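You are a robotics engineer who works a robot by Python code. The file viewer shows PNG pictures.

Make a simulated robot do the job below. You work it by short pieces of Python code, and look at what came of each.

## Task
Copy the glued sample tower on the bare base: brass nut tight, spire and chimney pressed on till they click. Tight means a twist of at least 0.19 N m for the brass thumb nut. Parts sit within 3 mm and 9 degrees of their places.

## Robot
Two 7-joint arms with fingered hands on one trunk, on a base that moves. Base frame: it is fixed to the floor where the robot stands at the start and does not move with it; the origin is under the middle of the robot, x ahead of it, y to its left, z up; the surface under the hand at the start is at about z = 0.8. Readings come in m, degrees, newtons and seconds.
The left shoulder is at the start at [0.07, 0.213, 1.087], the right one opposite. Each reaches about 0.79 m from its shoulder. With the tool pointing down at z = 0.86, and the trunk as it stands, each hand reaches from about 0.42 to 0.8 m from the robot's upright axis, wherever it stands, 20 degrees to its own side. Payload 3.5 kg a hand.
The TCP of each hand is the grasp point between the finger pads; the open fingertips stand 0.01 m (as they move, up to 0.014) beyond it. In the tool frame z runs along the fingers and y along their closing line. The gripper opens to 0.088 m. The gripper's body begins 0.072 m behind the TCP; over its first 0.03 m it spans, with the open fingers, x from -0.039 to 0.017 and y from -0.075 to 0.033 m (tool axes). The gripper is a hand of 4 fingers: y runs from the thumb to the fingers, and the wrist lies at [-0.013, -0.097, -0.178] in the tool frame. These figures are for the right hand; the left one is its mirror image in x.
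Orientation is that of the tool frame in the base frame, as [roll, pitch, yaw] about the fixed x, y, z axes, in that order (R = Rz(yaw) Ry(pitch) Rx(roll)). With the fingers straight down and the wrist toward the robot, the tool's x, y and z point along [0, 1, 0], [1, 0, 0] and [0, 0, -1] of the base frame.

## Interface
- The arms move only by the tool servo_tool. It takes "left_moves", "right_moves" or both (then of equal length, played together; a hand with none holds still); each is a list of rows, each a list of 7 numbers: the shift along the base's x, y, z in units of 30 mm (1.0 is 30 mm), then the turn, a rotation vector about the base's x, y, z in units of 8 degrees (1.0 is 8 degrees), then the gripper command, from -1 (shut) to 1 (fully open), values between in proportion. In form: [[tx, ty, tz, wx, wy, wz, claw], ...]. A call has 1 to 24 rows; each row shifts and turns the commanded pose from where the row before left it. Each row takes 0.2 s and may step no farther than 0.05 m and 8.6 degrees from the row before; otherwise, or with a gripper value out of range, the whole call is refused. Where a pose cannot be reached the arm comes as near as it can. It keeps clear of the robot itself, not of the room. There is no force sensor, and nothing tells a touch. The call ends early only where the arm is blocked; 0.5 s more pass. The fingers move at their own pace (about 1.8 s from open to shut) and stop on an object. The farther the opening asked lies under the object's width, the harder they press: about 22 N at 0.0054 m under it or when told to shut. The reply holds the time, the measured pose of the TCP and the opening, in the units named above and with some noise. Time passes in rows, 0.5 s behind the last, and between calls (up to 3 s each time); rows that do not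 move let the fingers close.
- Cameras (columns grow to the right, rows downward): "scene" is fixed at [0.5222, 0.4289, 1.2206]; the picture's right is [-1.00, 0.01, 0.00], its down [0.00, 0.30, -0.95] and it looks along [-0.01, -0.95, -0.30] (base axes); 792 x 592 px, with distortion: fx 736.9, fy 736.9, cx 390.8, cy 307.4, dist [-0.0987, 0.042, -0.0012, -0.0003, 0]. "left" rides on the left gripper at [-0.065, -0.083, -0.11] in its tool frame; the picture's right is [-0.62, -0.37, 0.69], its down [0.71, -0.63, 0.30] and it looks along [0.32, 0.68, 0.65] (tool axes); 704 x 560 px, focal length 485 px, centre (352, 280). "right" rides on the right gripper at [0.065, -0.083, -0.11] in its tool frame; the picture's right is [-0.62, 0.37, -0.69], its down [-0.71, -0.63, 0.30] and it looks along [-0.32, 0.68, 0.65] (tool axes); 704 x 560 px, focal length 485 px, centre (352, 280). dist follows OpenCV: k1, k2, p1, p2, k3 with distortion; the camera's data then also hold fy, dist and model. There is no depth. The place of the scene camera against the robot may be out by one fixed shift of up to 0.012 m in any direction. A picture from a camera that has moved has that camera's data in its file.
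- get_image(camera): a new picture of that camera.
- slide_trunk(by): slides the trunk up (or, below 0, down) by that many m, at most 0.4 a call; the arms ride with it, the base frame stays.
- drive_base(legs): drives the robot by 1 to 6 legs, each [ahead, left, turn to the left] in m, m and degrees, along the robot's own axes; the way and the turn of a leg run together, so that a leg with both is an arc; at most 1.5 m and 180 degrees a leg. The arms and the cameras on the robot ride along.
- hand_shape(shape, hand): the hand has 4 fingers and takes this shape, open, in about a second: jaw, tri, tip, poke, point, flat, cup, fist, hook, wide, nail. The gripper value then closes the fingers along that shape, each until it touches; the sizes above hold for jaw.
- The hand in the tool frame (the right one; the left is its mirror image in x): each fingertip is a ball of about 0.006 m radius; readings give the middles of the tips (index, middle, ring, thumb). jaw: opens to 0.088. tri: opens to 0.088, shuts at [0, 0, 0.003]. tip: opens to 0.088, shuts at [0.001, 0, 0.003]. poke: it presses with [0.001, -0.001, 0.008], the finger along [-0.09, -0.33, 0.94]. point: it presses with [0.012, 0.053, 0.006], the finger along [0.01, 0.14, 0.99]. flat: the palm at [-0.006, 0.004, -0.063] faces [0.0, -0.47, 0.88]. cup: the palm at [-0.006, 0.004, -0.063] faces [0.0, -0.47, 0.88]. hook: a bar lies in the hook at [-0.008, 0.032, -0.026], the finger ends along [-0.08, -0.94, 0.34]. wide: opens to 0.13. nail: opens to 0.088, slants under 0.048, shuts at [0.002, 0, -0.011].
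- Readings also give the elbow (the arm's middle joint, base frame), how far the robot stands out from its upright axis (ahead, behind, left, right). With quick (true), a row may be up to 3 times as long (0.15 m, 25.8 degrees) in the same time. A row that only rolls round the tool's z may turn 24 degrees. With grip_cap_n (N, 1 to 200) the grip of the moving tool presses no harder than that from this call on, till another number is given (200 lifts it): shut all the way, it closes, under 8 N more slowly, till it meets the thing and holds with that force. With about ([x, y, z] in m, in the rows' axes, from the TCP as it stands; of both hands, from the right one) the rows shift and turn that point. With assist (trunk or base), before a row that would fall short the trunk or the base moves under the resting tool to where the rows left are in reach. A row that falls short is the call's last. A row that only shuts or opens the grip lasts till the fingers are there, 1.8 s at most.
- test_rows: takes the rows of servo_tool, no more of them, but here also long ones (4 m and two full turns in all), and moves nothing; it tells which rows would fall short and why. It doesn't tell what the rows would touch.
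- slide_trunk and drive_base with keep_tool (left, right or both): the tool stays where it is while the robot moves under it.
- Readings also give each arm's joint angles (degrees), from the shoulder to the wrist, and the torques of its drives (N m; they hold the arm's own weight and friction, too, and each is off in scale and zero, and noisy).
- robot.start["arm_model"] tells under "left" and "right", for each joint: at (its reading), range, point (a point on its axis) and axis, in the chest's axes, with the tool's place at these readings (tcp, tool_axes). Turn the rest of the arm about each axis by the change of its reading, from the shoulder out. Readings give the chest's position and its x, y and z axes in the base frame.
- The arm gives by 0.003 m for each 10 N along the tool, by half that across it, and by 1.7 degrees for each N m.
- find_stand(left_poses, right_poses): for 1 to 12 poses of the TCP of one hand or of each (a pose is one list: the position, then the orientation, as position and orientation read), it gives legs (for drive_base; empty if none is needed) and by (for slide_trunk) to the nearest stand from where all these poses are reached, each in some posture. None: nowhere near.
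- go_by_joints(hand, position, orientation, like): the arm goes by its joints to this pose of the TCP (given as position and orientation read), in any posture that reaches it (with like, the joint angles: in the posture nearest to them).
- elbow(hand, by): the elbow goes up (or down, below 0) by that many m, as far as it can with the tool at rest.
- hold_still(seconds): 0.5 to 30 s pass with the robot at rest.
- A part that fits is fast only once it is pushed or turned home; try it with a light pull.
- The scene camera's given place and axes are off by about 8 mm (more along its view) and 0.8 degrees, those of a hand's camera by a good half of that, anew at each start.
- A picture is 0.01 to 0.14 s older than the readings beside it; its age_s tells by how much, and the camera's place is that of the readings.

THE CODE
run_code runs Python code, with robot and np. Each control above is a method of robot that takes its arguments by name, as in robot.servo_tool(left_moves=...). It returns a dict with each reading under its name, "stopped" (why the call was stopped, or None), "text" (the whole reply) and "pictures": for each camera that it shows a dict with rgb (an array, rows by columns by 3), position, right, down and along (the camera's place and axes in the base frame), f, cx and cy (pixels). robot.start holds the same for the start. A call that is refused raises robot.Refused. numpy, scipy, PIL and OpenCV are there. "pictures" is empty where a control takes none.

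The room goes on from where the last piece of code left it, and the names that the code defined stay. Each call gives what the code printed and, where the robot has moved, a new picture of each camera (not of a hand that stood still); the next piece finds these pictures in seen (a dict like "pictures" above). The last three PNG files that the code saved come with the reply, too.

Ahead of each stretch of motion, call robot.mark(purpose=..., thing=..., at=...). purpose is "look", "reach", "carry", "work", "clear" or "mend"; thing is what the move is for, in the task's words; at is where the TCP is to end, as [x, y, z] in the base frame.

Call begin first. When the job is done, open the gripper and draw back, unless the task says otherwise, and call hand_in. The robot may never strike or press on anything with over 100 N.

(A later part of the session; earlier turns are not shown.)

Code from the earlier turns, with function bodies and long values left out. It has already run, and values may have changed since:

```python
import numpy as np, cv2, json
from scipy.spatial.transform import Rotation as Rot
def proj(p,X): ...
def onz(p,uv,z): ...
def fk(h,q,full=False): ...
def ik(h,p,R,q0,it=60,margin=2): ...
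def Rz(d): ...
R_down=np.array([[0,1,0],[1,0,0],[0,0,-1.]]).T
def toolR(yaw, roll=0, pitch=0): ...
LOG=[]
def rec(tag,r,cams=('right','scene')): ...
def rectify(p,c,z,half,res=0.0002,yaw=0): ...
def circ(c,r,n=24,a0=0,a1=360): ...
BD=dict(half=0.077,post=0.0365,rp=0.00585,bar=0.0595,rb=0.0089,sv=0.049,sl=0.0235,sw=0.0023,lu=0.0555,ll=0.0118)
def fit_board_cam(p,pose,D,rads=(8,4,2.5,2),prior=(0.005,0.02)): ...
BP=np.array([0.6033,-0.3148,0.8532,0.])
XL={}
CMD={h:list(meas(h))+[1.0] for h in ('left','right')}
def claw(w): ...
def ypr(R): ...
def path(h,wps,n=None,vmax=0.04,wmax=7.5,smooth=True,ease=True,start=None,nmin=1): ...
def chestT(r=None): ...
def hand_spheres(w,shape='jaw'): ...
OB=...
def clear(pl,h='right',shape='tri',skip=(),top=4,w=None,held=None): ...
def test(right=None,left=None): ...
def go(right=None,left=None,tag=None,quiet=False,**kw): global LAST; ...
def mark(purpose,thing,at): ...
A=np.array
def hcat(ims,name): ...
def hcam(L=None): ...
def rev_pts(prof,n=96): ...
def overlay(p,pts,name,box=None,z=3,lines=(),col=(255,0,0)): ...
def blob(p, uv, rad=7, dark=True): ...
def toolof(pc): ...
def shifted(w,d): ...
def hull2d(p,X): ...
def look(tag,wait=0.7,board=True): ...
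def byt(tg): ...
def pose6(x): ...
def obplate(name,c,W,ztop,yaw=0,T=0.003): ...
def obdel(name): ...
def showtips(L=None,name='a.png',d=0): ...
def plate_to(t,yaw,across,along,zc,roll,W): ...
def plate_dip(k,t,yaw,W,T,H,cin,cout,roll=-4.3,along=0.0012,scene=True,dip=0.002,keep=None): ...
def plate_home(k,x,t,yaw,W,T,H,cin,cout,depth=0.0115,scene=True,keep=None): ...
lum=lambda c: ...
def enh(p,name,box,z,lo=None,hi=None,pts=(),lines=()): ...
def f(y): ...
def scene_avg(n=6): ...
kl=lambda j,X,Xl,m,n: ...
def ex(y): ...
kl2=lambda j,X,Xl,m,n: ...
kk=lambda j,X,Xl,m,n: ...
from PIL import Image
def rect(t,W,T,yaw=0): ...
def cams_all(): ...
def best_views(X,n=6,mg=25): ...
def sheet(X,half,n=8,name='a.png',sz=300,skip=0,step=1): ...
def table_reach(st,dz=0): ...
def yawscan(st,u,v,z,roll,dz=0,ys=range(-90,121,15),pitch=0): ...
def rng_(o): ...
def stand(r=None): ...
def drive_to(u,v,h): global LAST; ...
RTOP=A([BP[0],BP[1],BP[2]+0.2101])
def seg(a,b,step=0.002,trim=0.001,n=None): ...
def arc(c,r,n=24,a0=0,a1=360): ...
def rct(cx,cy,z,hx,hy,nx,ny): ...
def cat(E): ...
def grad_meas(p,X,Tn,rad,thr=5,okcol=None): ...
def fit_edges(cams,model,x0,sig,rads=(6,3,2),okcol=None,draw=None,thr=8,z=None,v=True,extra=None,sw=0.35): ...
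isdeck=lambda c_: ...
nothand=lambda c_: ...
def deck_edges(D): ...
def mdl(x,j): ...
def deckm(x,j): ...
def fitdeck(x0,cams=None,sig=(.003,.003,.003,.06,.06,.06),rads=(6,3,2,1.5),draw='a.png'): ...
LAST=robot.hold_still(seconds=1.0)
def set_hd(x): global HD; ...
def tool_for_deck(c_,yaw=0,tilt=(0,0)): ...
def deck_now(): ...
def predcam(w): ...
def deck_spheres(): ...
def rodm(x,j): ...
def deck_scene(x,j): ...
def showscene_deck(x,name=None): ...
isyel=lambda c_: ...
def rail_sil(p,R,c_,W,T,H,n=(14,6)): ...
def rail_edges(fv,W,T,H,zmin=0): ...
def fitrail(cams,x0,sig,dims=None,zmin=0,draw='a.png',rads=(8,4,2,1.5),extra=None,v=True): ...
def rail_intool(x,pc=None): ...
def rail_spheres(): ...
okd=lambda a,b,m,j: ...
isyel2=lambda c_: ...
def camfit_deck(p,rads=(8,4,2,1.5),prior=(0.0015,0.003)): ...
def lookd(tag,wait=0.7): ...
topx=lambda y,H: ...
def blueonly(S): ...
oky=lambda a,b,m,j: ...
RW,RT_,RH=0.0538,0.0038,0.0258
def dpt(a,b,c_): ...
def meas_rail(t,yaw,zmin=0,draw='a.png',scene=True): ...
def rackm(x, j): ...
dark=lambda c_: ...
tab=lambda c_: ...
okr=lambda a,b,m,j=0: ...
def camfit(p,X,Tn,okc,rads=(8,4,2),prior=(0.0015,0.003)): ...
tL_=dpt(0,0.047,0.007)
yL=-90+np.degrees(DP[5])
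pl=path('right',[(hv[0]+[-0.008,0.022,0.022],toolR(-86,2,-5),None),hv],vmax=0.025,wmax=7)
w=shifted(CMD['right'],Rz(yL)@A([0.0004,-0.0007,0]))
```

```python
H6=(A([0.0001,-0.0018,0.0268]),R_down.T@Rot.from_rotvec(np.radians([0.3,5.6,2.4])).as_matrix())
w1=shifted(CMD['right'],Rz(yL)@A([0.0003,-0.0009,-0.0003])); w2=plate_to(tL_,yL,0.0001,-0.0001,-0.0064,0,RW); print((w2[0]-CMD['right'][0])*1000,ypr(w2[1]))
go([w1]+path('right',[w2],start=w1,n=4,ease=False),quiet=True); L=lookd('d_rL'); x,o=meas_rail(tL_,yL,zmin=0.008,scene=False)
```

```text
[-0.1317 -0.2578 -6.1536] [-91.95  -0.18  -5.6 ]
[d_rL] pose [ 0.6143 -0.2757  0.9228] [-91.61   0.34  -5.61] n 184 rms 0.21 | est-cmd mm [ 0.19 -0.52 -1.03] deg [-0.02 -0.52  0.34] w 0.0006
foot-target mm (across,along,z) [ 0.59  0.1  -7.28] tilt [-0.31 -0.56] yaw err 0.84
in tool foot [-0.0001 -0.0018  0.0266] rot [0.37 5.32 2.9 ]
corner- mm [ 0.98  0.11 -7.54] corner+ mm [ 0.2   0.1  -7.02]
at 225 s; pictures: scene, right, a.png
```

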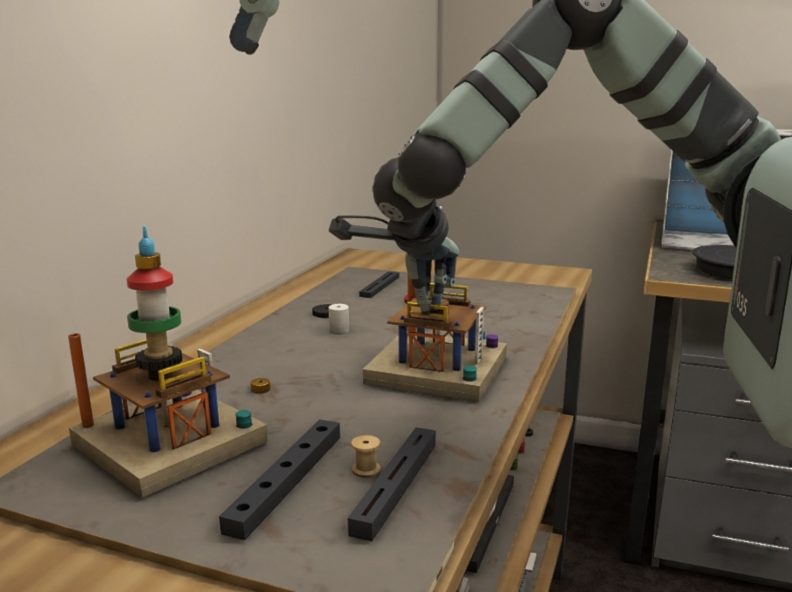

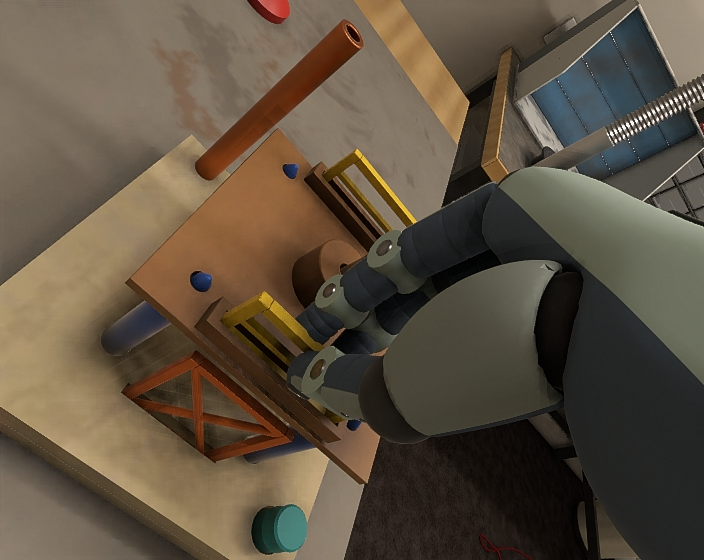

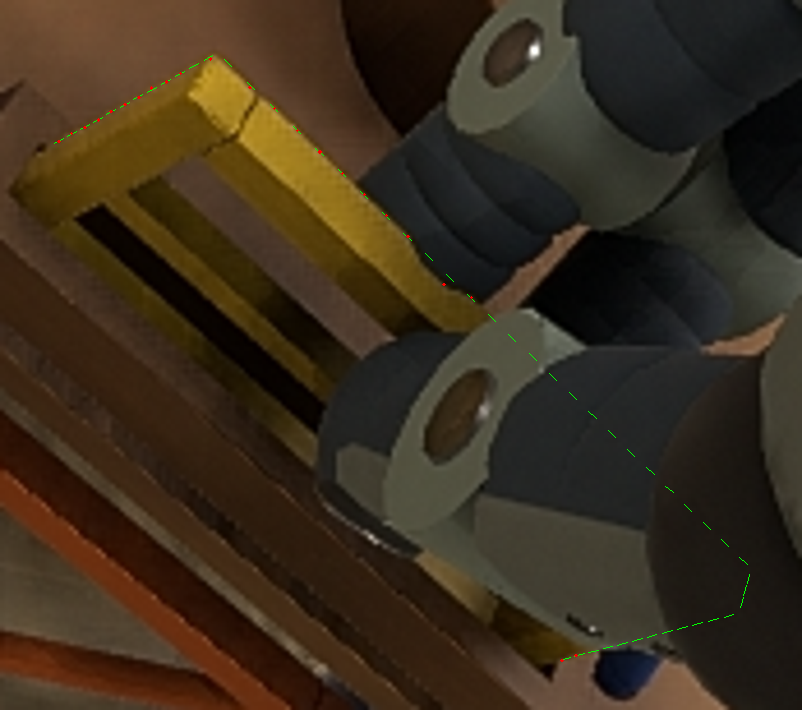

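```python
obplate('railL',tL_,0.054,0.9222,yaw=90)
print({k:np.round(v,3).tolist() for k,v in OB.items() if '_' not in k})
GE=A([0.8718,-0.4994]); 
p,R,c_=CMD['right']; o=claw(0.015); st0=[p,R,o]
hv=[np.r_[GE,0.856],toolR(-42,30),claw(0.06)]
pl=[st0,[p+[0,0,0.006],R,o]]; st1=pl[-1]
pl+=path('right',[(p+[0.002,0.004,0.03],None,o),(A([0.70,-0.265,1.0]),toolR(-78,3),claw(0.03)),(A([0.79,-0.39,1.0]),toolR(-58,12),claw(0.05)),(A([0.862,-0.492,0.90]),toolR(-44,27),claw(0.06)),hv],start=st1,vmax=0.04)
clear(pl[1:],top=7); test(pl)
```

```text
{'rod': [0.615, -0.323, 0.003, 1.045], 'sample': [0.842, -0.013, 0.03, 1.07], 'sampledeck': [0.842, -0.013, 0.075, 0.93], 'samplechim': [0.93, 0.0, 0.02, 0.93], 'spool': [0.606, -0.042, 0.016, 0.844], 'lantern': [0.813, -0.427, 0.016, 0.853], 'teal': [0.553, -0.261, 0.009, 0.848], 'purple': [0.553, -0.385, 0.009, 0.848], 'spire': [0.575, -0.426, 0.008, 0.84], 'gear': [0.871, -0.5, 0.024, 0.821], 'roof': [0.746, -0.619, 0.023, 0.831], 'nut': [0.816, -0.183, 0.013, 0.823], 'dish': [0.913, -0.173, 0.028, 0.826], 'pin': [0.678, -0.391, 0.004, 0.843], 'postC': [0.653, -0.361, 0.006, 0.901], 'postB': [0.653, -0.285, 0.006, 0.901], 'postD': [0.577, -0.361, 0.006, 0.901], 'chimney': [0.677, -0.391, 0.006, 0.944], 'postA': [0.577, -0.285, 0.006, 0.901], 'hub': [0.615, -0.323, 0.014, 0.912]}
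n 15 ik 0.1 q [111.  39.   5.  53.   1. -11.  19.] clear mm: [('railL', 3, 1, 28), ('deck', 11, 1, 28), ('rod', 14, 1, 6), ('hub', 16, 1, 0), ('gear', 24, 15, 10), ('postA', 25, 1, 10), ('postB', 29, 1, 0)]
every row is in reach
right fingertips at the last pose, as now bent (base frame): [[0.644, -0.78, 0.859], [0.633, -0.786, 0.851], [0.593, -0.796, 0.895], [0.633, -0.773, 0.856]]
at 225 s; pictures: scene
```

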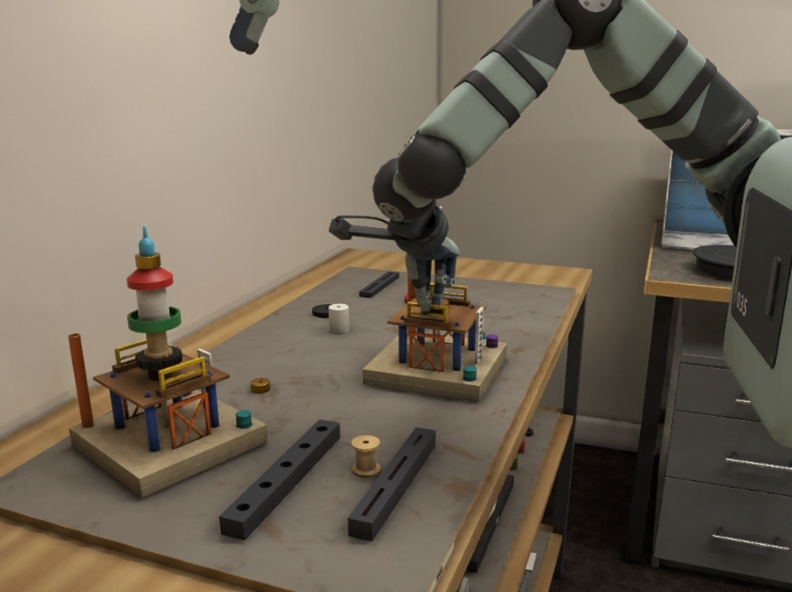

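```python
def rodclear(pl,h='right',ztop=1.045,r=0.003):
    cp,cR=chestT(); q=np.array(LAST[h+'_joint angles']); o=[]
    for p,R,c_ in pl:
        q,e=ik(h,cR.T@(p-cp),cR.T@R,q); pts=fk(h,q,True)[2]; el=cR@pts[3]+cp; wr=cR@pts[5]+cp
        X=wr+np.linspace(0,1,12)[:,None]*(el-wr); Sp=hand_spheres((c_+1)*0.044,'tri'); Y=Sp[:,:3]@R.T+p
        D=lambda X,rr:(np.hypot(np.maximum(np.hypot(X[:,0]-BP[0],X[:,1]-BP[1])-r,0),np.maximum(X[:,2]-ztop,0))-rr).min()
        o.append((int(D(X,0.05)*1000),int(D(Y,Sp[:,3])*1000)))
    print('rod clearance (forearm,hand):',o,'elbow',el.round(3))
rodclear(pl)
```

```text
rod clearance (forearm,hand): [(114, 13), (116, 13), (124, 16), (133, 19), (140, 30), (137, 51), (123, 67), (106, 72), (97, 80), (91, 94), (85, 96), (83, 101), (90, 120), (99, 145), (102, 168), (100, 175)] elbow [ 0.483 -0.439  1.145]
at 225 s; pictures: none, as the robot has not moved
```

```python
mark('clear','yellow railing',pl[3][0]); go(pl[:5],quiet=True); rec('rel_rL',LAST); LOG[-1]['pc']=hcam()
mark('reach','black gear',np.r_[GE,0.819]); go(pl[5:])
LAST=robot.hand_shape(shape='tip',hand='right'); CMD['right'][2]=1.0; print(LAST['right_fingertips'],LAST['right_grip_width']); L=look('h_gear',board=False,wait=0)
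```

```text
t229.8 right at [ 0.8725 -0.5015  0.8583] ypr [-42.5  29.6   0.4] err mm [ 0.7 -2.1  2.3] deg [-0.06  0.53 -0.3 ] w 0.062 
  q [112.6, 38.8, 4.5, 54.1, 1.3, -10.7, 19.0] tq [15.29, -3.72, 1.91, -4.41, -0.35, 0.48, 0.09] elb [ 0.483 -0.442  1.149] chest [ 0.1269 -0.0999  1.0869]
[[0.0008, 0.0486, 0.0014], [-0.0067, -0.0028, -0.0354], [-0.0211, -0.0054, -0.0469], [0.0004, -0.0499, 0.0009]] 0.0751
[h_gear] pose [ 0.8714 -0.5004  0.8558] [-42.63  29.53   0.39] nb 0 | est-cmd mm [-0.36 -1.02 -0.17] deg [-0.12  0.57 -0.44] | rep-est [-0.53 -1.53 -0.26] w 0.0751
at 231 s; pictures: scene, right
```

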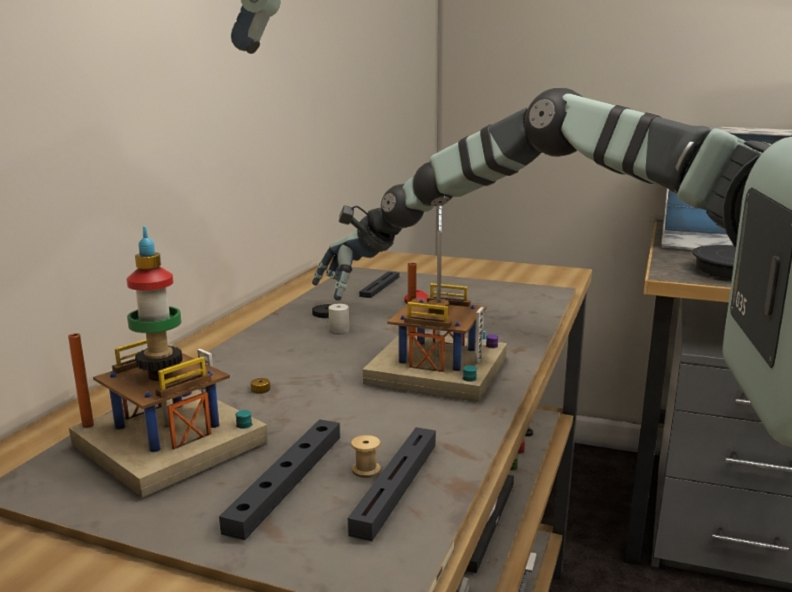

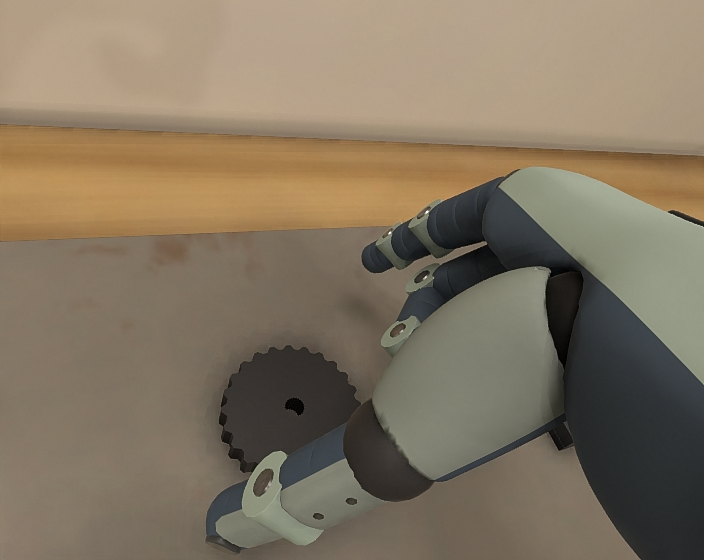

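```python
pc=L['pc']; im=rectify(pc,GE,0.8201,0.04,0.0001,yaw=-42); im=np.clip((im.astype(float)/255)**0.6*255*1.2,0,255).astype(np.uint8)
pg2=byt('l_deck2')['pc']; c=proj(pg2,A([np.r_[GE,0.815]]))[0]; q=dict(pg2); q['rgb']=np.clip((pg2['rgb']/255.)**0.6*300,0,255).astype(np.uint8)
hcat([Image.fromarray(im),overlay(q,[],None,np.r_[c-40,c+40],10)],'a.png')
```

```text
at 231 s; pictures: a.png
```

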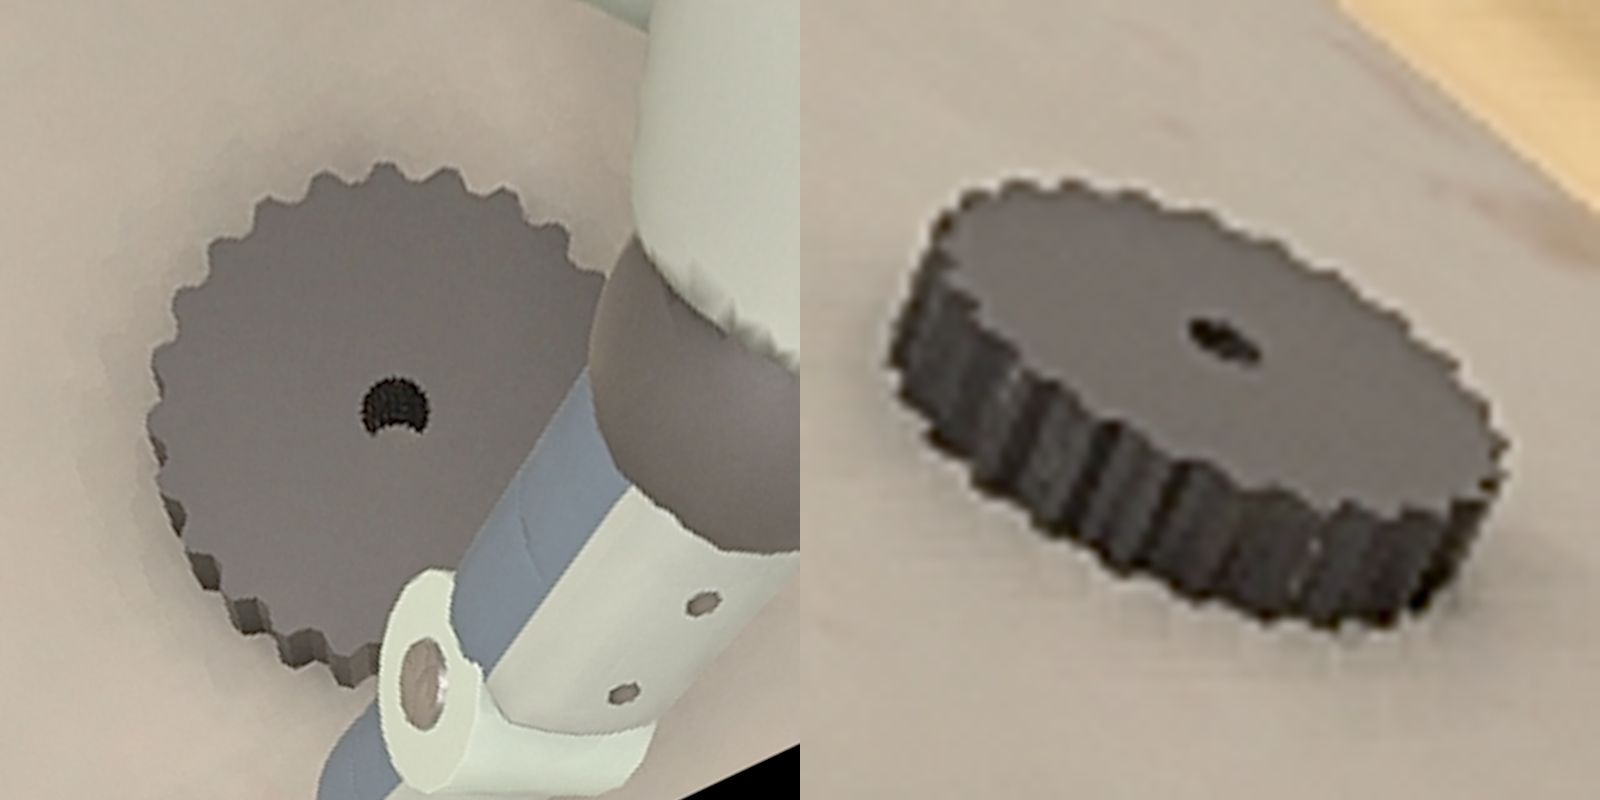

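```python
def gear_edges(rt,rr,r0,k=1.5):
    th=np.radians((np.arange(24)[:,None]*15+A([0,3.75,7.5,11.25])).ravel()); rf=lambda t:(rt+rr)/2+(rt-rr)/2*np.clip(k*np.cos(24*t),-1,1)
    Pf=lambda t:np.c_[rf(t)*np.cos(t),rf(t)*np.sin(t),0*t]; T_=Pf(th+1e-4)-Pf(th-1e-4); T_/=np.linalg.norm(T_,axis=1)[:,None]
    return cat([(Pf(th),T_),arc((0,0,0),r0,20)])
isblk=lambda c_:(c_.max(1)<82)&(abs(c_[:,0]-c_[:,2])<13)&(c_[:,0]>=c_[:,2]-1)
okg=lambda a,b,m,j:(isblk(a)|isblk(b))&(a[:,0]>=a[:,2]-2)&(b[:,0]>=b[:,2]-2)&(a[:,0]>=a[:,1]-2)&(b[:,0]>=b[:,1]-2)
def gear_vis(p,x,P_):
    Rb,c_=pose6(x[:6]); cam=Rb.T@(p['position']-c_); d=cam[:2]/np.linalg.norm(cam[:2]); r=np.linalg.norm(P_[:,:2],axis=1)
    return (P_[:,:2]@d/r<0.15)|((r<0.005)&(P_[:,:2]@d/r<0.6))
x0=np.r_[np.r_[GE,0.8201]+Rz(-42)@A([-0.001,0.0004,0]),0,0,np.radians(-39.4),0.025,0.023,0.0035]; vis=gear_vis(pc,x0,gear_edges(*x0[6:])[0])
def gm(x,j):
    P_,T_=gear_edges(*x[6:]); Rb,c_=pose6(x[:6]); return P_[vis]@Rb.T+c_,T_[vis]@Rb.T
xg=fit_edges([pc],gm,x0,[.002,.002,1e-5,1e-4,1e-4,.03,.001,.001,.0005],rads=(3,2,1.5),okcol=okg,draw='a.png',thr=5); print(np.degrees(xg[5]))
S=scene_avg(4); S8=dict(S); S8['rgb']=np.clip(S['rgb'],0,255).astype(np.uint8); showtips(L,'b.png')
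```

```text
fit [ 0.8712 -0.4983  0.8201  0.     -0.     -0.6916  0.025   0.0232  0.0034] 
 sd*1e3 [0.04 0.03 0.01 0.1  0.1  1.91 0.05 0.05 0.03] n [59] rms 0.12
-39.62582221143298
at 233 s; pictures: a.png, b.png
```

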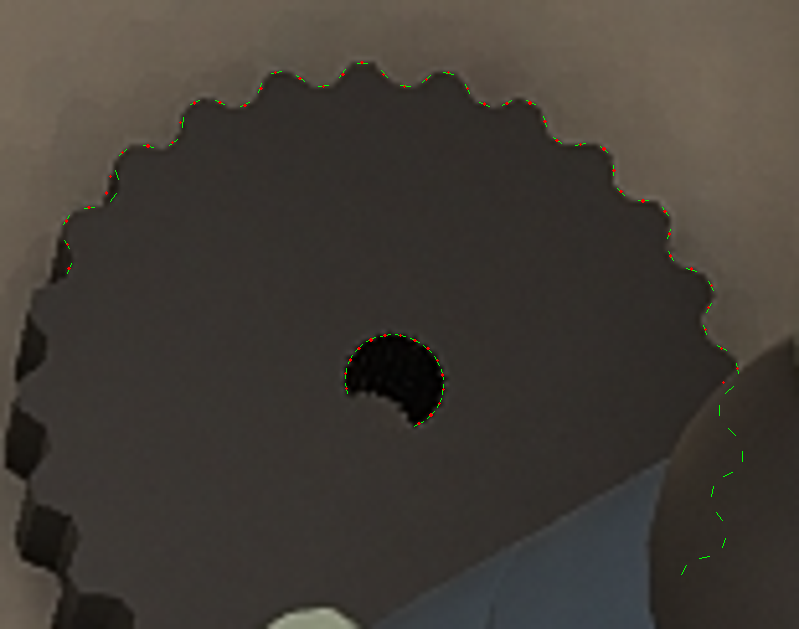

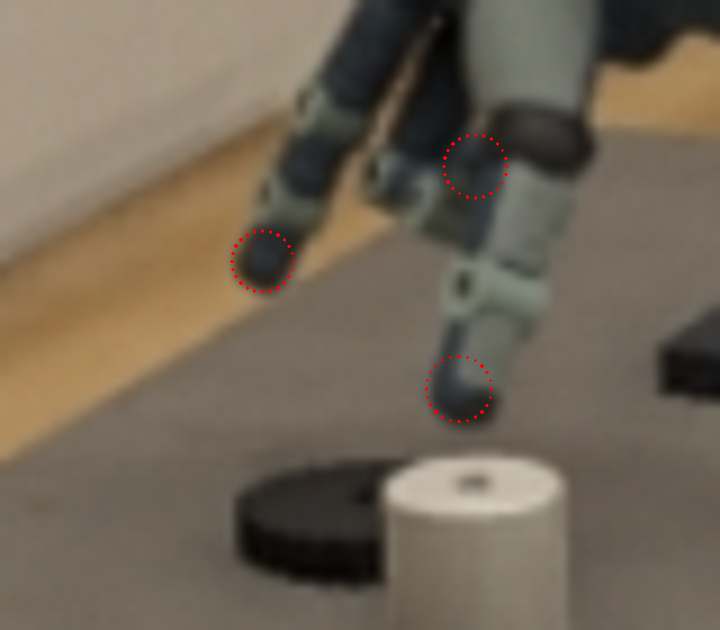

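```python
GD=(0.025,0.0232,0.0034); GEd=gear_edges(*GD)
def fitgear(x0,sig=(.002,.002,.002,.04,.04,.04),rads=(3,2,1.5),draw='a.png',extra=None):
    pc=LOG[-1]['pc']; vis=gear_vis(pc,x0,GEd[0])
    def gm(x,j):
        Rb,c_=pose6(x[:6]); return GEd[0][vis]@Rb.T+c_,GEd[1][vis]@Rb.T
    x=fit_edges([pc],gm,x0,sig,rads=rads,okcol=okg,draw=draw,thr=5,extra=extra); tp,tR=toolof(pc)
    print('gear',x[:3].round(4),'tilt',np.degrees(x[3:5]).round(2),'yaw',np.degrees(x[5]).round(1),'TCP-gear mm (along,left,up)',(Rz(-ypr(tR)[0])@(tp-x[:3])*1000).round(2)); return x
yg=np.degrees(xg[5])-7.5; g=xg[:3]+Rz(yg)@A([0,-0.0019,-0.0008])
pl=path('right',[(g+[0,0,0.014],toolR(yg,30),claw(0.062)),(g,toolR(yg,30),claw(0.059))],vmax=0.012); go(pl,quiet=True); L=look('g_gear',board=False); print(LAST['right_fingertips'])
xg2=fitgear(xg[:6],sig=(.002,.002,.002,.003,.003,.02),rads=(6,3,2,1.5))
```

```text
[g_gear] pose [ 0.8703 -0.5002  0.8196] [-47.96  29.57   0.56] nb 0 | est-cmd mm [ 0.46 -0.6   0.3 ] deg [ 0.07  0.65 -0.56] | rep-est [ 0.69 -0.89  0.45] w 0.0625
[[-0.0008, 0.0357, 0.0042], [-0.0066, -0.0032, -0.039], [-0.0211, -0.0054, -0.0469], [0.0, -0.0366, 0.0026]]
fit [ 0.8702 -0.4998  0.819   0.0003  0.0002 -0.6905] 
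 sd*1e3 [0.13 0.12 0.23 2.6  2.45 2.17] n [51] rms 0.16
gear [ 0.8702 -0.4998  0.819 ] tilt [0.01 0.01] yaw -39.6 TCP-gear mm (along,left,up) [ 0.3  -0.14  0.57]
at 237 s; pictures: scene, right, a.png
```

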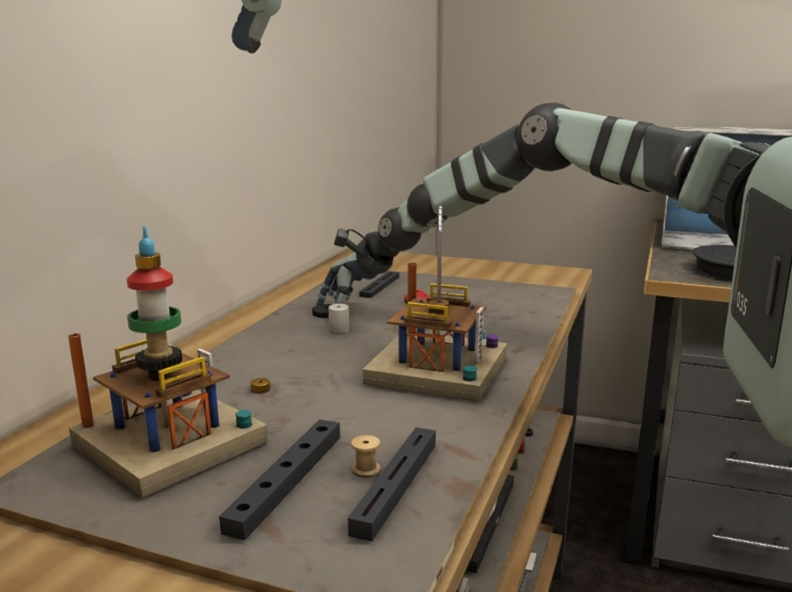

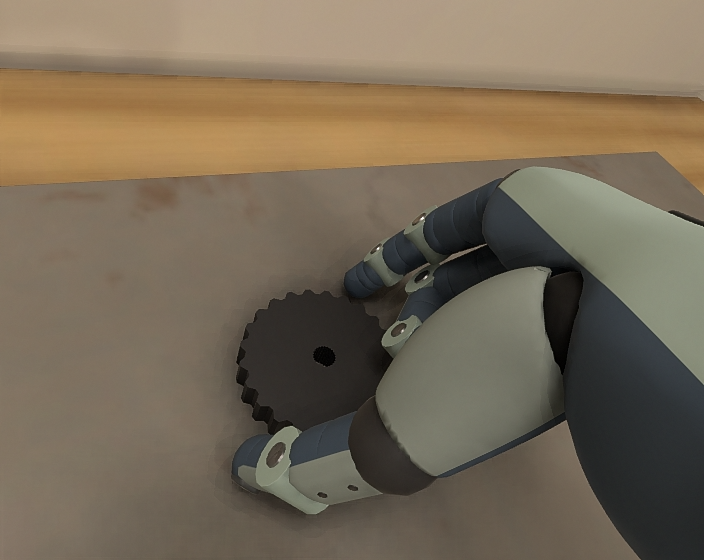

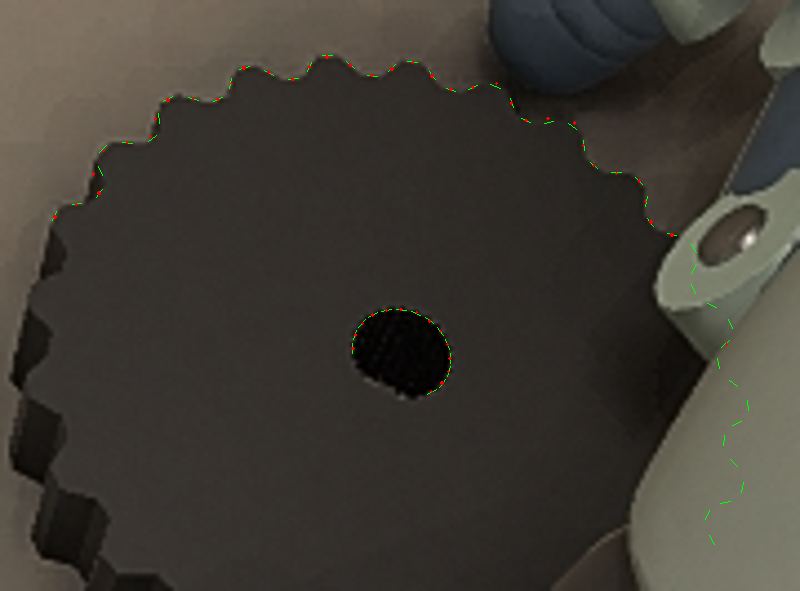

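```python
w=shifted(CMD['right'],Rz(yg)@A([-0.0002,-0.0014,-0.0012]))
go([w,[w[0],w[1],-1.0]],grip_cap_n=9,quiet=True); L=look('c_gear',board=False); print(LAST['right_fingertips'])
xg3=fitgear(xg2,sig=(.002,.002,.002,.02,.02,.05),rads=(5,3,2,1.5))
```

```text
[c_gear] pose [ 0.8698 -0.5005  0.8194] [-47.81  29.67   0.22] nb 0 | est-cmd mm [0.67 0.52 0.99] deg [-0.08  0.37 -0.57] | rep-est [1.01 0.77 1.48] w 0.0439
[[0.0005, 0.0277, 0.0031], [-0.0072, -0.0029, -0.0465], [-0.0206, -0.0057, -0.0534], [0.0011, -0.0279, 0.0014]]
fit [ 0.8701 -0.5018  0.8195  0.004  -0.0055 -0.6853] 
 sd*1e3 [0.16 0.15 0.31 5.23 4.43 2.84] n [44] rms 0.16
gear [ 0.8701 -0.5018  0.8195] tilt [ 0.23 -0.31] yaw -39.3 TCP-gear mm (along,left,up) [-1.15  0.71 -0.09]
at 238 s; pictures: scene, right, a.png
```

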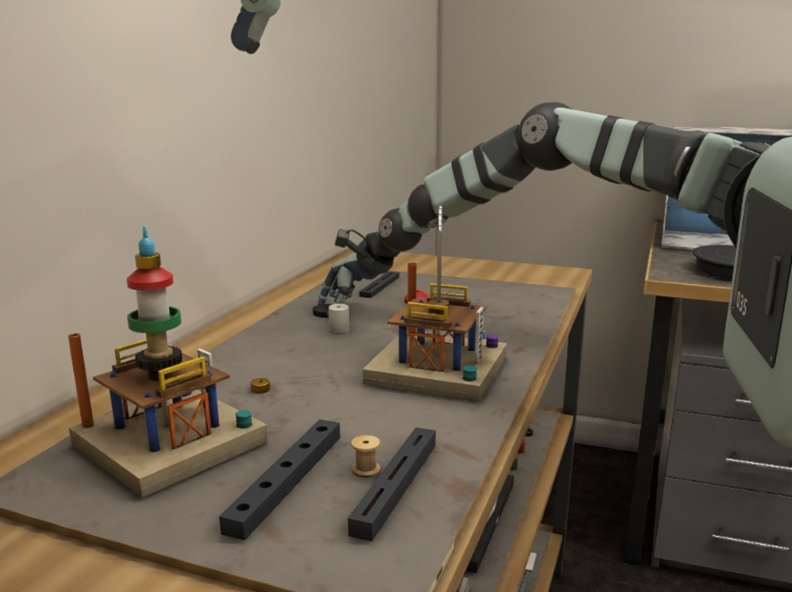

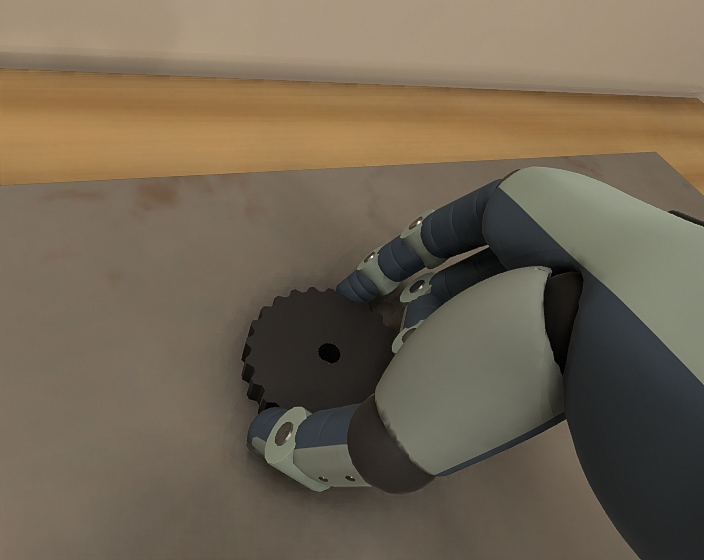

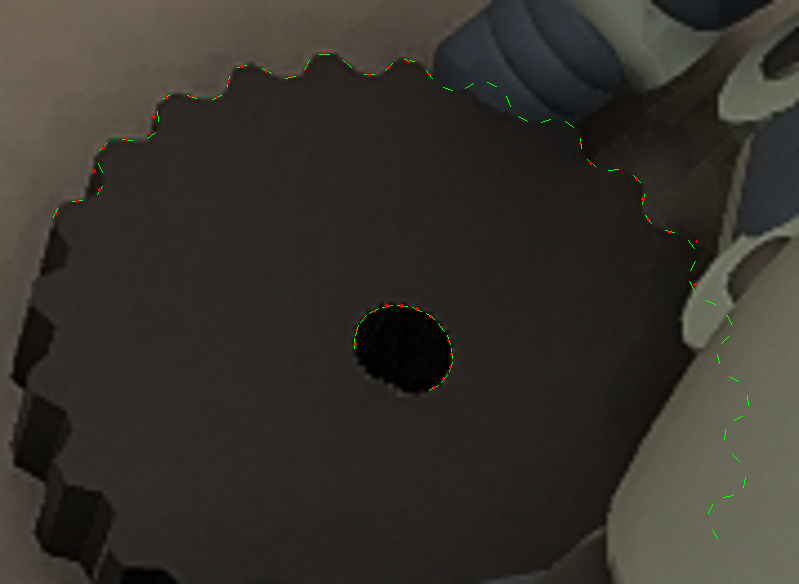

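```python
mark('carry','black gear',[BP[0],BP[1],0.922]); obdel('gear'); set_hd(xg3)
w=CMD['right']; go([shifted(w,[0,0,0.003]),shifted(w,[-0.001,0,0.012]),shifted(w,[-0.004,0,0.027])],quiet=True); L=look('l_gear',board=False); print(LAST['right_fingertips'])
xg4=fitgear(deck_now(),sig=(.002,.002,.002,.1,.1,.05),rads=(5,3,2,1.5)); showtips(L,'b.png')
```

```text
[l_gear] pose [ 0.8655 -0.5005  0.846 ] [-47.98  29.43   0.58] nb 0 | est-cmd mm [-0.37 -0.06 -0.34] deg [-0.02  0.76 -0.57] | rep-est [-0.55 -0.09 -0.51] w 0.0437
[[-0.0001, 0.0283, 0.0035], [-0.0066, -0.0021, -0.0503], [-0.0207, -0.0046, -0.0551], [0.0, -0.0289, 0.0021]]
fit [ 0.8651 -0.5019  0.8455  0.0093  0.0001 -0.6919] 
 sd*1e3 [0.14 0.13 0.28 5.03 4.38 2.64] n [46] rms 0.16
gear [ 0.8651 -0.5019  0.8455] tilt [0.53 0.  ] yaw -39.6 TCP-gear mm (along,left,up) [-0.79  1.24  0.55]
at 239 s; pictures: scene, right, a.png, b.png
```

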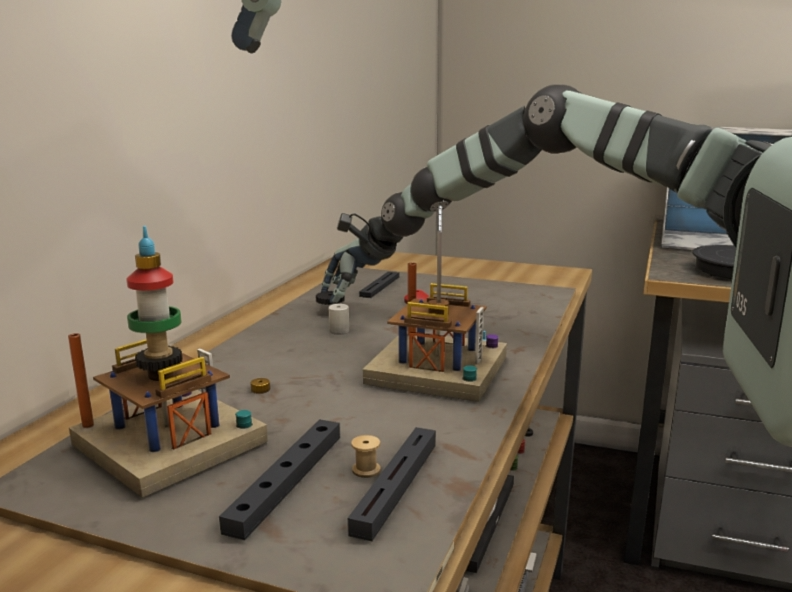

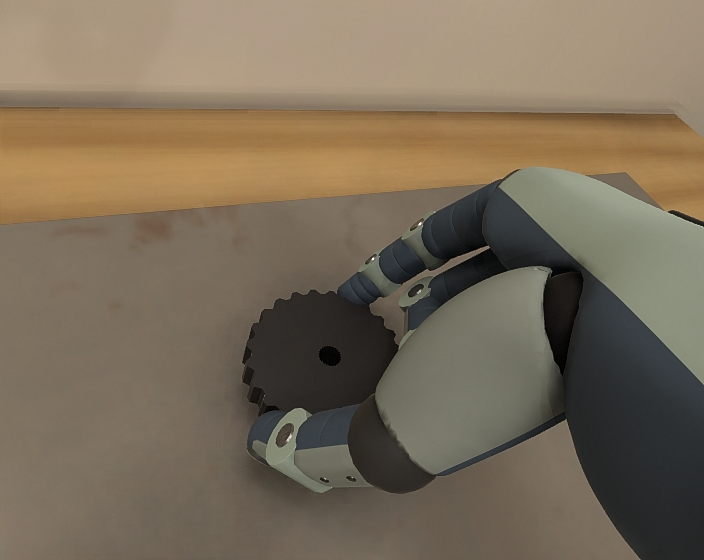

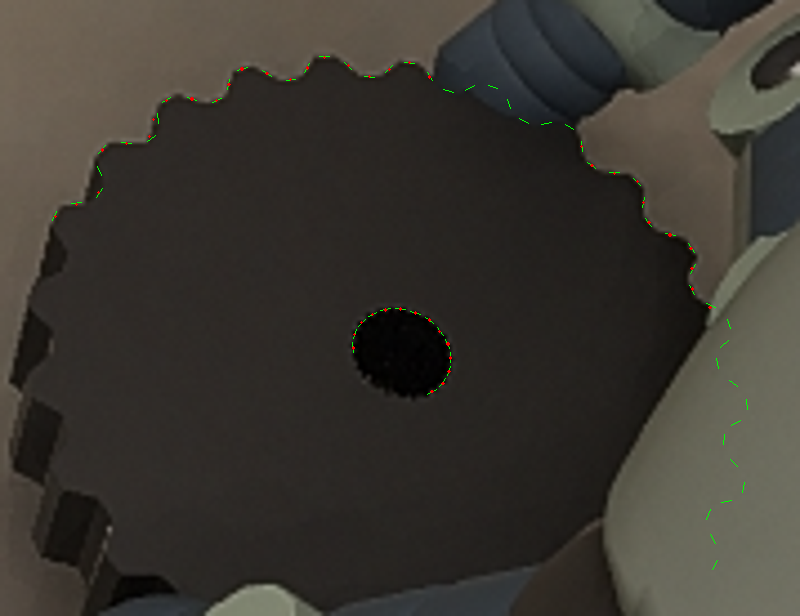

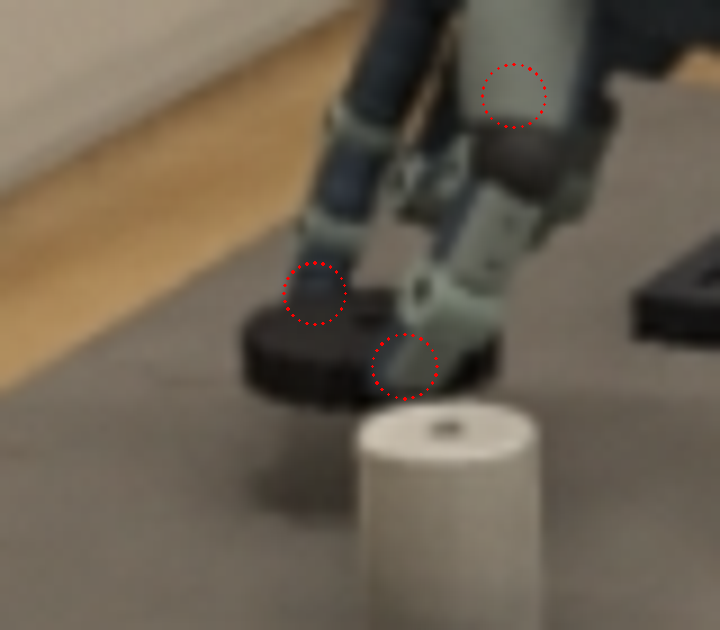

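```python
set_hd(xg4); y0=np.degrees(xg4[5]); yG=y0+40
def disc_spheres(r,z0,z1):
    G_=np.vstack([circ([0,0,z],r-0.002,12)[0] for z in (z0+0.002,z1-0.002)]); return np.c_[G_@HD[1].T+HD[0],np.full(len(G_),0.0025)]
hv=tool_for_deck(RTOP+[0,0,0.015],yG)
pl=path('right',[tool_for_deck([0.83,-0.49,0.93],y0+6),tool_for_deck([0.70,-0.40,1.062],y0+30),tool_for_deck(RTOP+[0.008,-0.008,0.022],yG),hv],vmax=0.036)
clear(pl,held=disc_spheres(0.025,-0.01,0),w=0.046,top=5); rodclear(pl); test(pl)
```

```text
n 13 ik 0.1 q [168.  -1. -47. 124. -50. -12.  11.] clear mm: [('rod', 9, 12, 62), ('floor', 27, 1, 10), ('lantern', 34, 1, 28), ('chimney', 74, 7, 28), ('roof', 97, 1, 22)]
rod clearance (forearm,hand): [(101, 159), (113, 153), (123, 147), (131, 136), (133, 120), (135, 111), (142, 111), (153, 114), (162, 96), (165, 68), (164, 36), (164, 11), (161, 1)] elbow [ 0.313 -0.298  1.373]
every row is in reach
right fingertips at the last pose, as now bent (base frame): [[0.484, -0.531, 1.058], [0.442, -0.545, 1.101], [0.434, -0.557, 1.099], [0.434, -0.504, 1.059]]
at 239 s; pictures: scene
```

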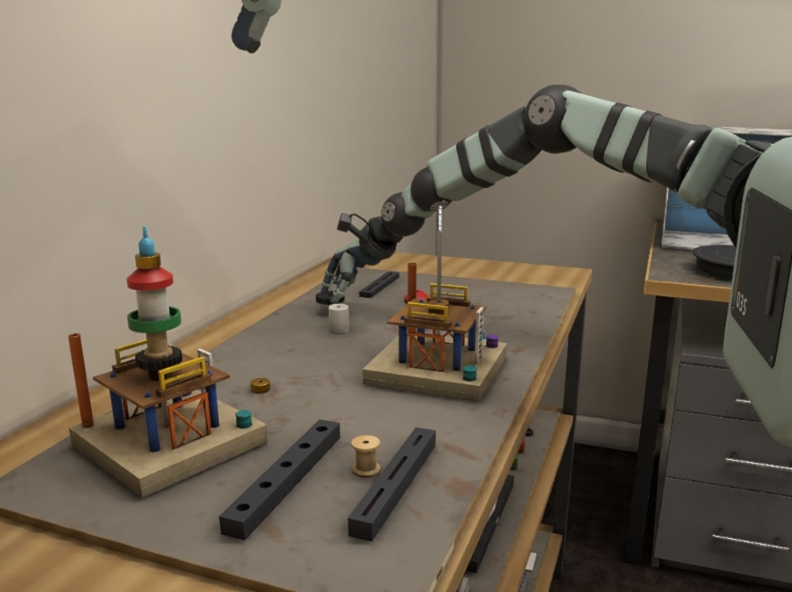

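```python
go(pl); L=lookd('o_gear'); xg5=fitgear(deck_now(),sig=(.002,.002,.002,.1,.1,.05),rads=(5,3,2,1.5)); print('off rod mm',((xg5[:3]-RTOP)*1000).round(2))
def showscene(x,prof,name=None,half=(40,30),z=11):
    S=scene_avg(6); S8=dict(S); S8['rgb']=np.clip(S['rgb'],0,255).astype(np.uint8)
    Rb,c_=pose6(x); hl=hull2d(S8,rev_pts(prof)@Rb.T+c_); c=proj(S8,x[None,:3])[0]; rd=hull2d(S8,rev_pts([(0.0029,-0.034),(0.0029,-0.001),(0.002,0)])+RTOP)
    return S8,overlay(S8,[],name,np.r_[c-half,c+half],z,lines=[np.vstack([hl,hl[:1]]),np.vstack([rd,rd[:1]])])
S8,_=showscene(xg5,[(0.0248,0),(0.0248,-0.01)],'b.png')
```

```text
t241.8 right at [ 0.6144 -0.3216  1.0622] ypr [-8.6 29.3  0.5] err mm [-0.  -0.4  2.4] deg [-0.48  0.36 -0.66] w 0.0434 
  q [168.6, -2.1, -46.8, 124.4, -48.9, -12.7, 11.8] tq [6.62, -3.01, -0.84, -4.57, -0.53, 0.31, 0.03] elb [ 0.306 -0.296  1.372] chest [ 0.1259 -0.1003  1.0884]
[o_gear] pose [ 0.6133 -0.3195  1.0612] [-7.95 28.9   0.67] n 119 rms 0.21 | est-cmd mm [-1.07  1.65  1.46] deg [-0.85  0.56  0.07] w 0.0434
fit [ 0.614  -0.321   1.0605  0.0039  0.009   0.0095] 
 sd*1e3 [0.18 0.04 0.27 5.33 4.05 2.67] n [46] rms 0.16
gear [ 0.614  -0.321   1.0605] tilt [0.22 0.51] yaw 0.5 TCP-gear mm (along,left,up) [-0.9   1.35  0.76]
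off rod mm [-0.98  1.53 16.25]
at 242 s; pictures: scene, right, a.png, b.png
```

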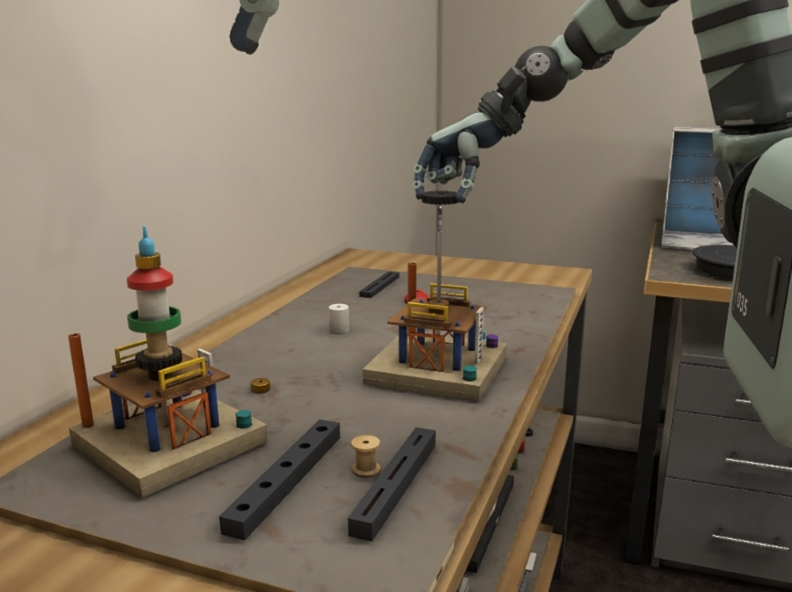

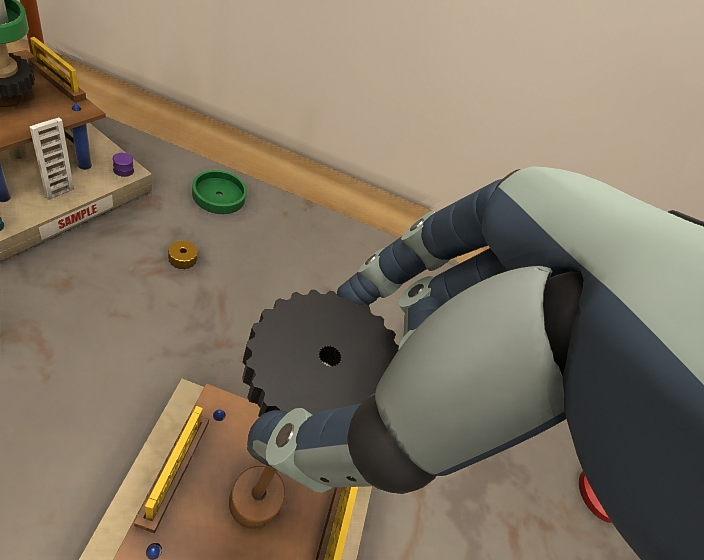

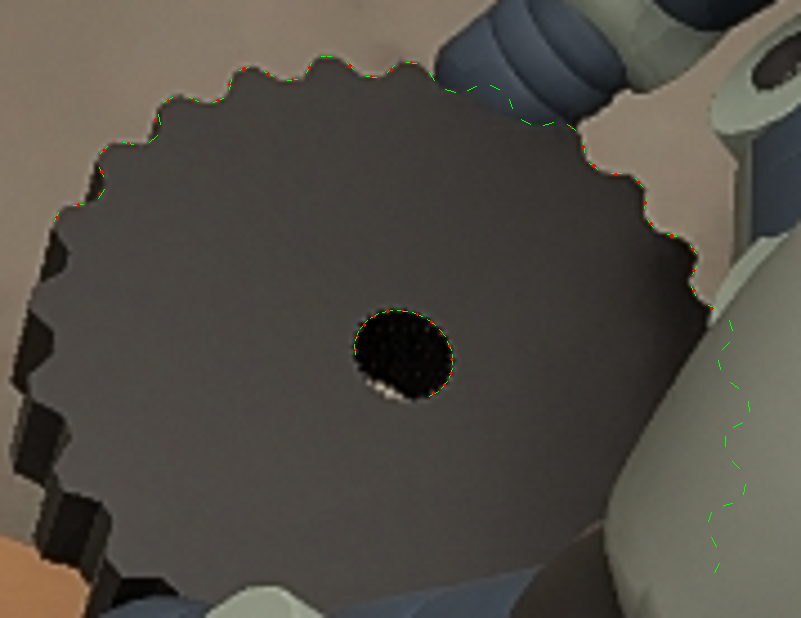

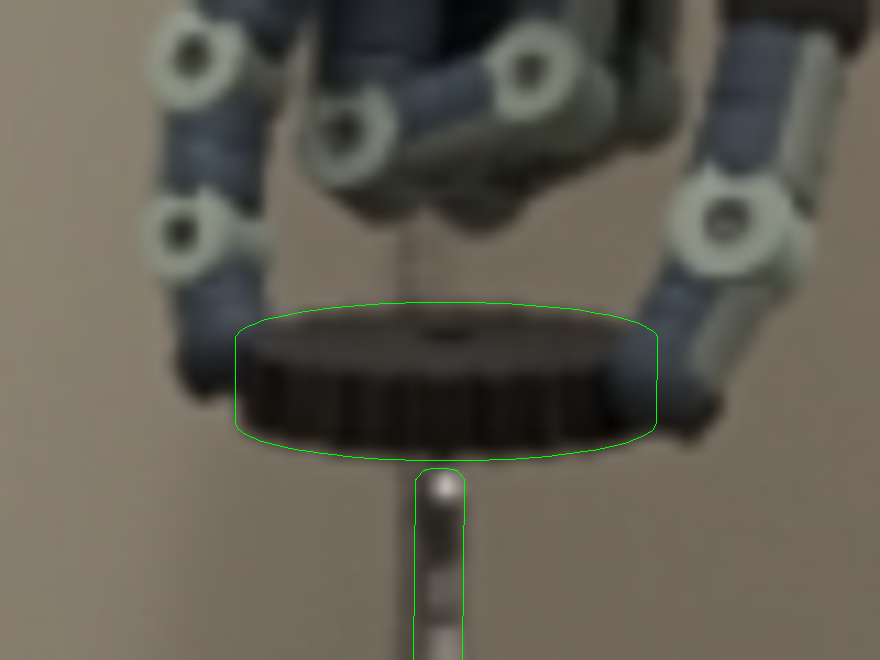

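```python
LMK={}
for k,z_,rad in (('nut',0.823,4),('dish',0.813,3)):
    obs=[]
    for tg in ('rel_lad2','s_deck','i_deck','m_deck','n_deck','d_deck','rel_deck','h_rR','i_rR'):
        p=byt(tg)['pc']; uv=proj(p,A([np.r_[XL[k][:2],z_]]))[0]
        if 8<uv[0]<696 and 8<uv[1]<552:
            col=p['rgb'][int(uv[1])-6:int(uv[1])+7,int(uv[0])-6:int(uv[0])+7].reshape(-1,3).mean(0)
            if (k=='nut' and col[0]>2*col[2] and col[0]<170 and col[1]>0.62*col[0]) or (k=='dish' and col[1]>1.5*col[0]): obs.append((tg,p,blob(p,uv,rad)))
    Xs=A([onz(p,b,z_) for tg,p,b in obs]); print(k,[(o[0],((x_-Xs.mean(0))[:2]*1000).round(1).tolist()) for o,x_ in zip(obs,Xs)],Xs.mean(0)); LMK[k]=Xs.mean(0)
p0=hcam(L)
for nm,p in (('rep',p0),('deck',L['pc'])):
    print(nm,[(k,(blob(p,proj(p,A([X]))[0],4 if k=='nut' else 3)-proj(p,A([X]))[0]).round(2)) for k,X in LMK.items()])
d,n,e=fit_board_cam(L['pc'],BP,BD,(5,3,2),prior=(0.0015,0.003)); print('board',d,n,e)
```

```text
nut [('rel_lad2', [-0.5, -0.1]), ('s_deck', [0.9, 0.0]), ('i_deck', [-1.1, -0.1]), ('m_deck', [-0.5, -0.1]), ('n_deck', [1.0, 0.2]), ('d_deck', [-0.9, 0.0]), ('rel_deck', [1.0, 0.1])] [ 0.8165 -0.1829  0.823 ]
dish [('s_deck', [0.2, 0.7]), ('i_deck', [0.1, -0.1]), ('m_deck', [-1.2, -0.6]), ('n_deck', [1.0, 0.2]), ('d_deck', [-1.5, -0.3]), ('rel_deck', [0.9, -0.0]), ('h_rR', [-0.1, -0.6]), ('i_rR', [0.5, 0.6])] [ 0.9166 -0.1744  0.813 ]
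rep [('nut', array([ 0.81, -0.02])), ('dish', array([0.31, 0.27]))]
deck [('nut', array([-2.78,  1.38])), ('dish', array([-2.42,  1.39]))]
board [ 0.0006  0.0002  0.0004 -0.0011  0.0031  0.0128] 28 0.1396685600471203
at 242 s; pictures: none, as the robot has not moved
```

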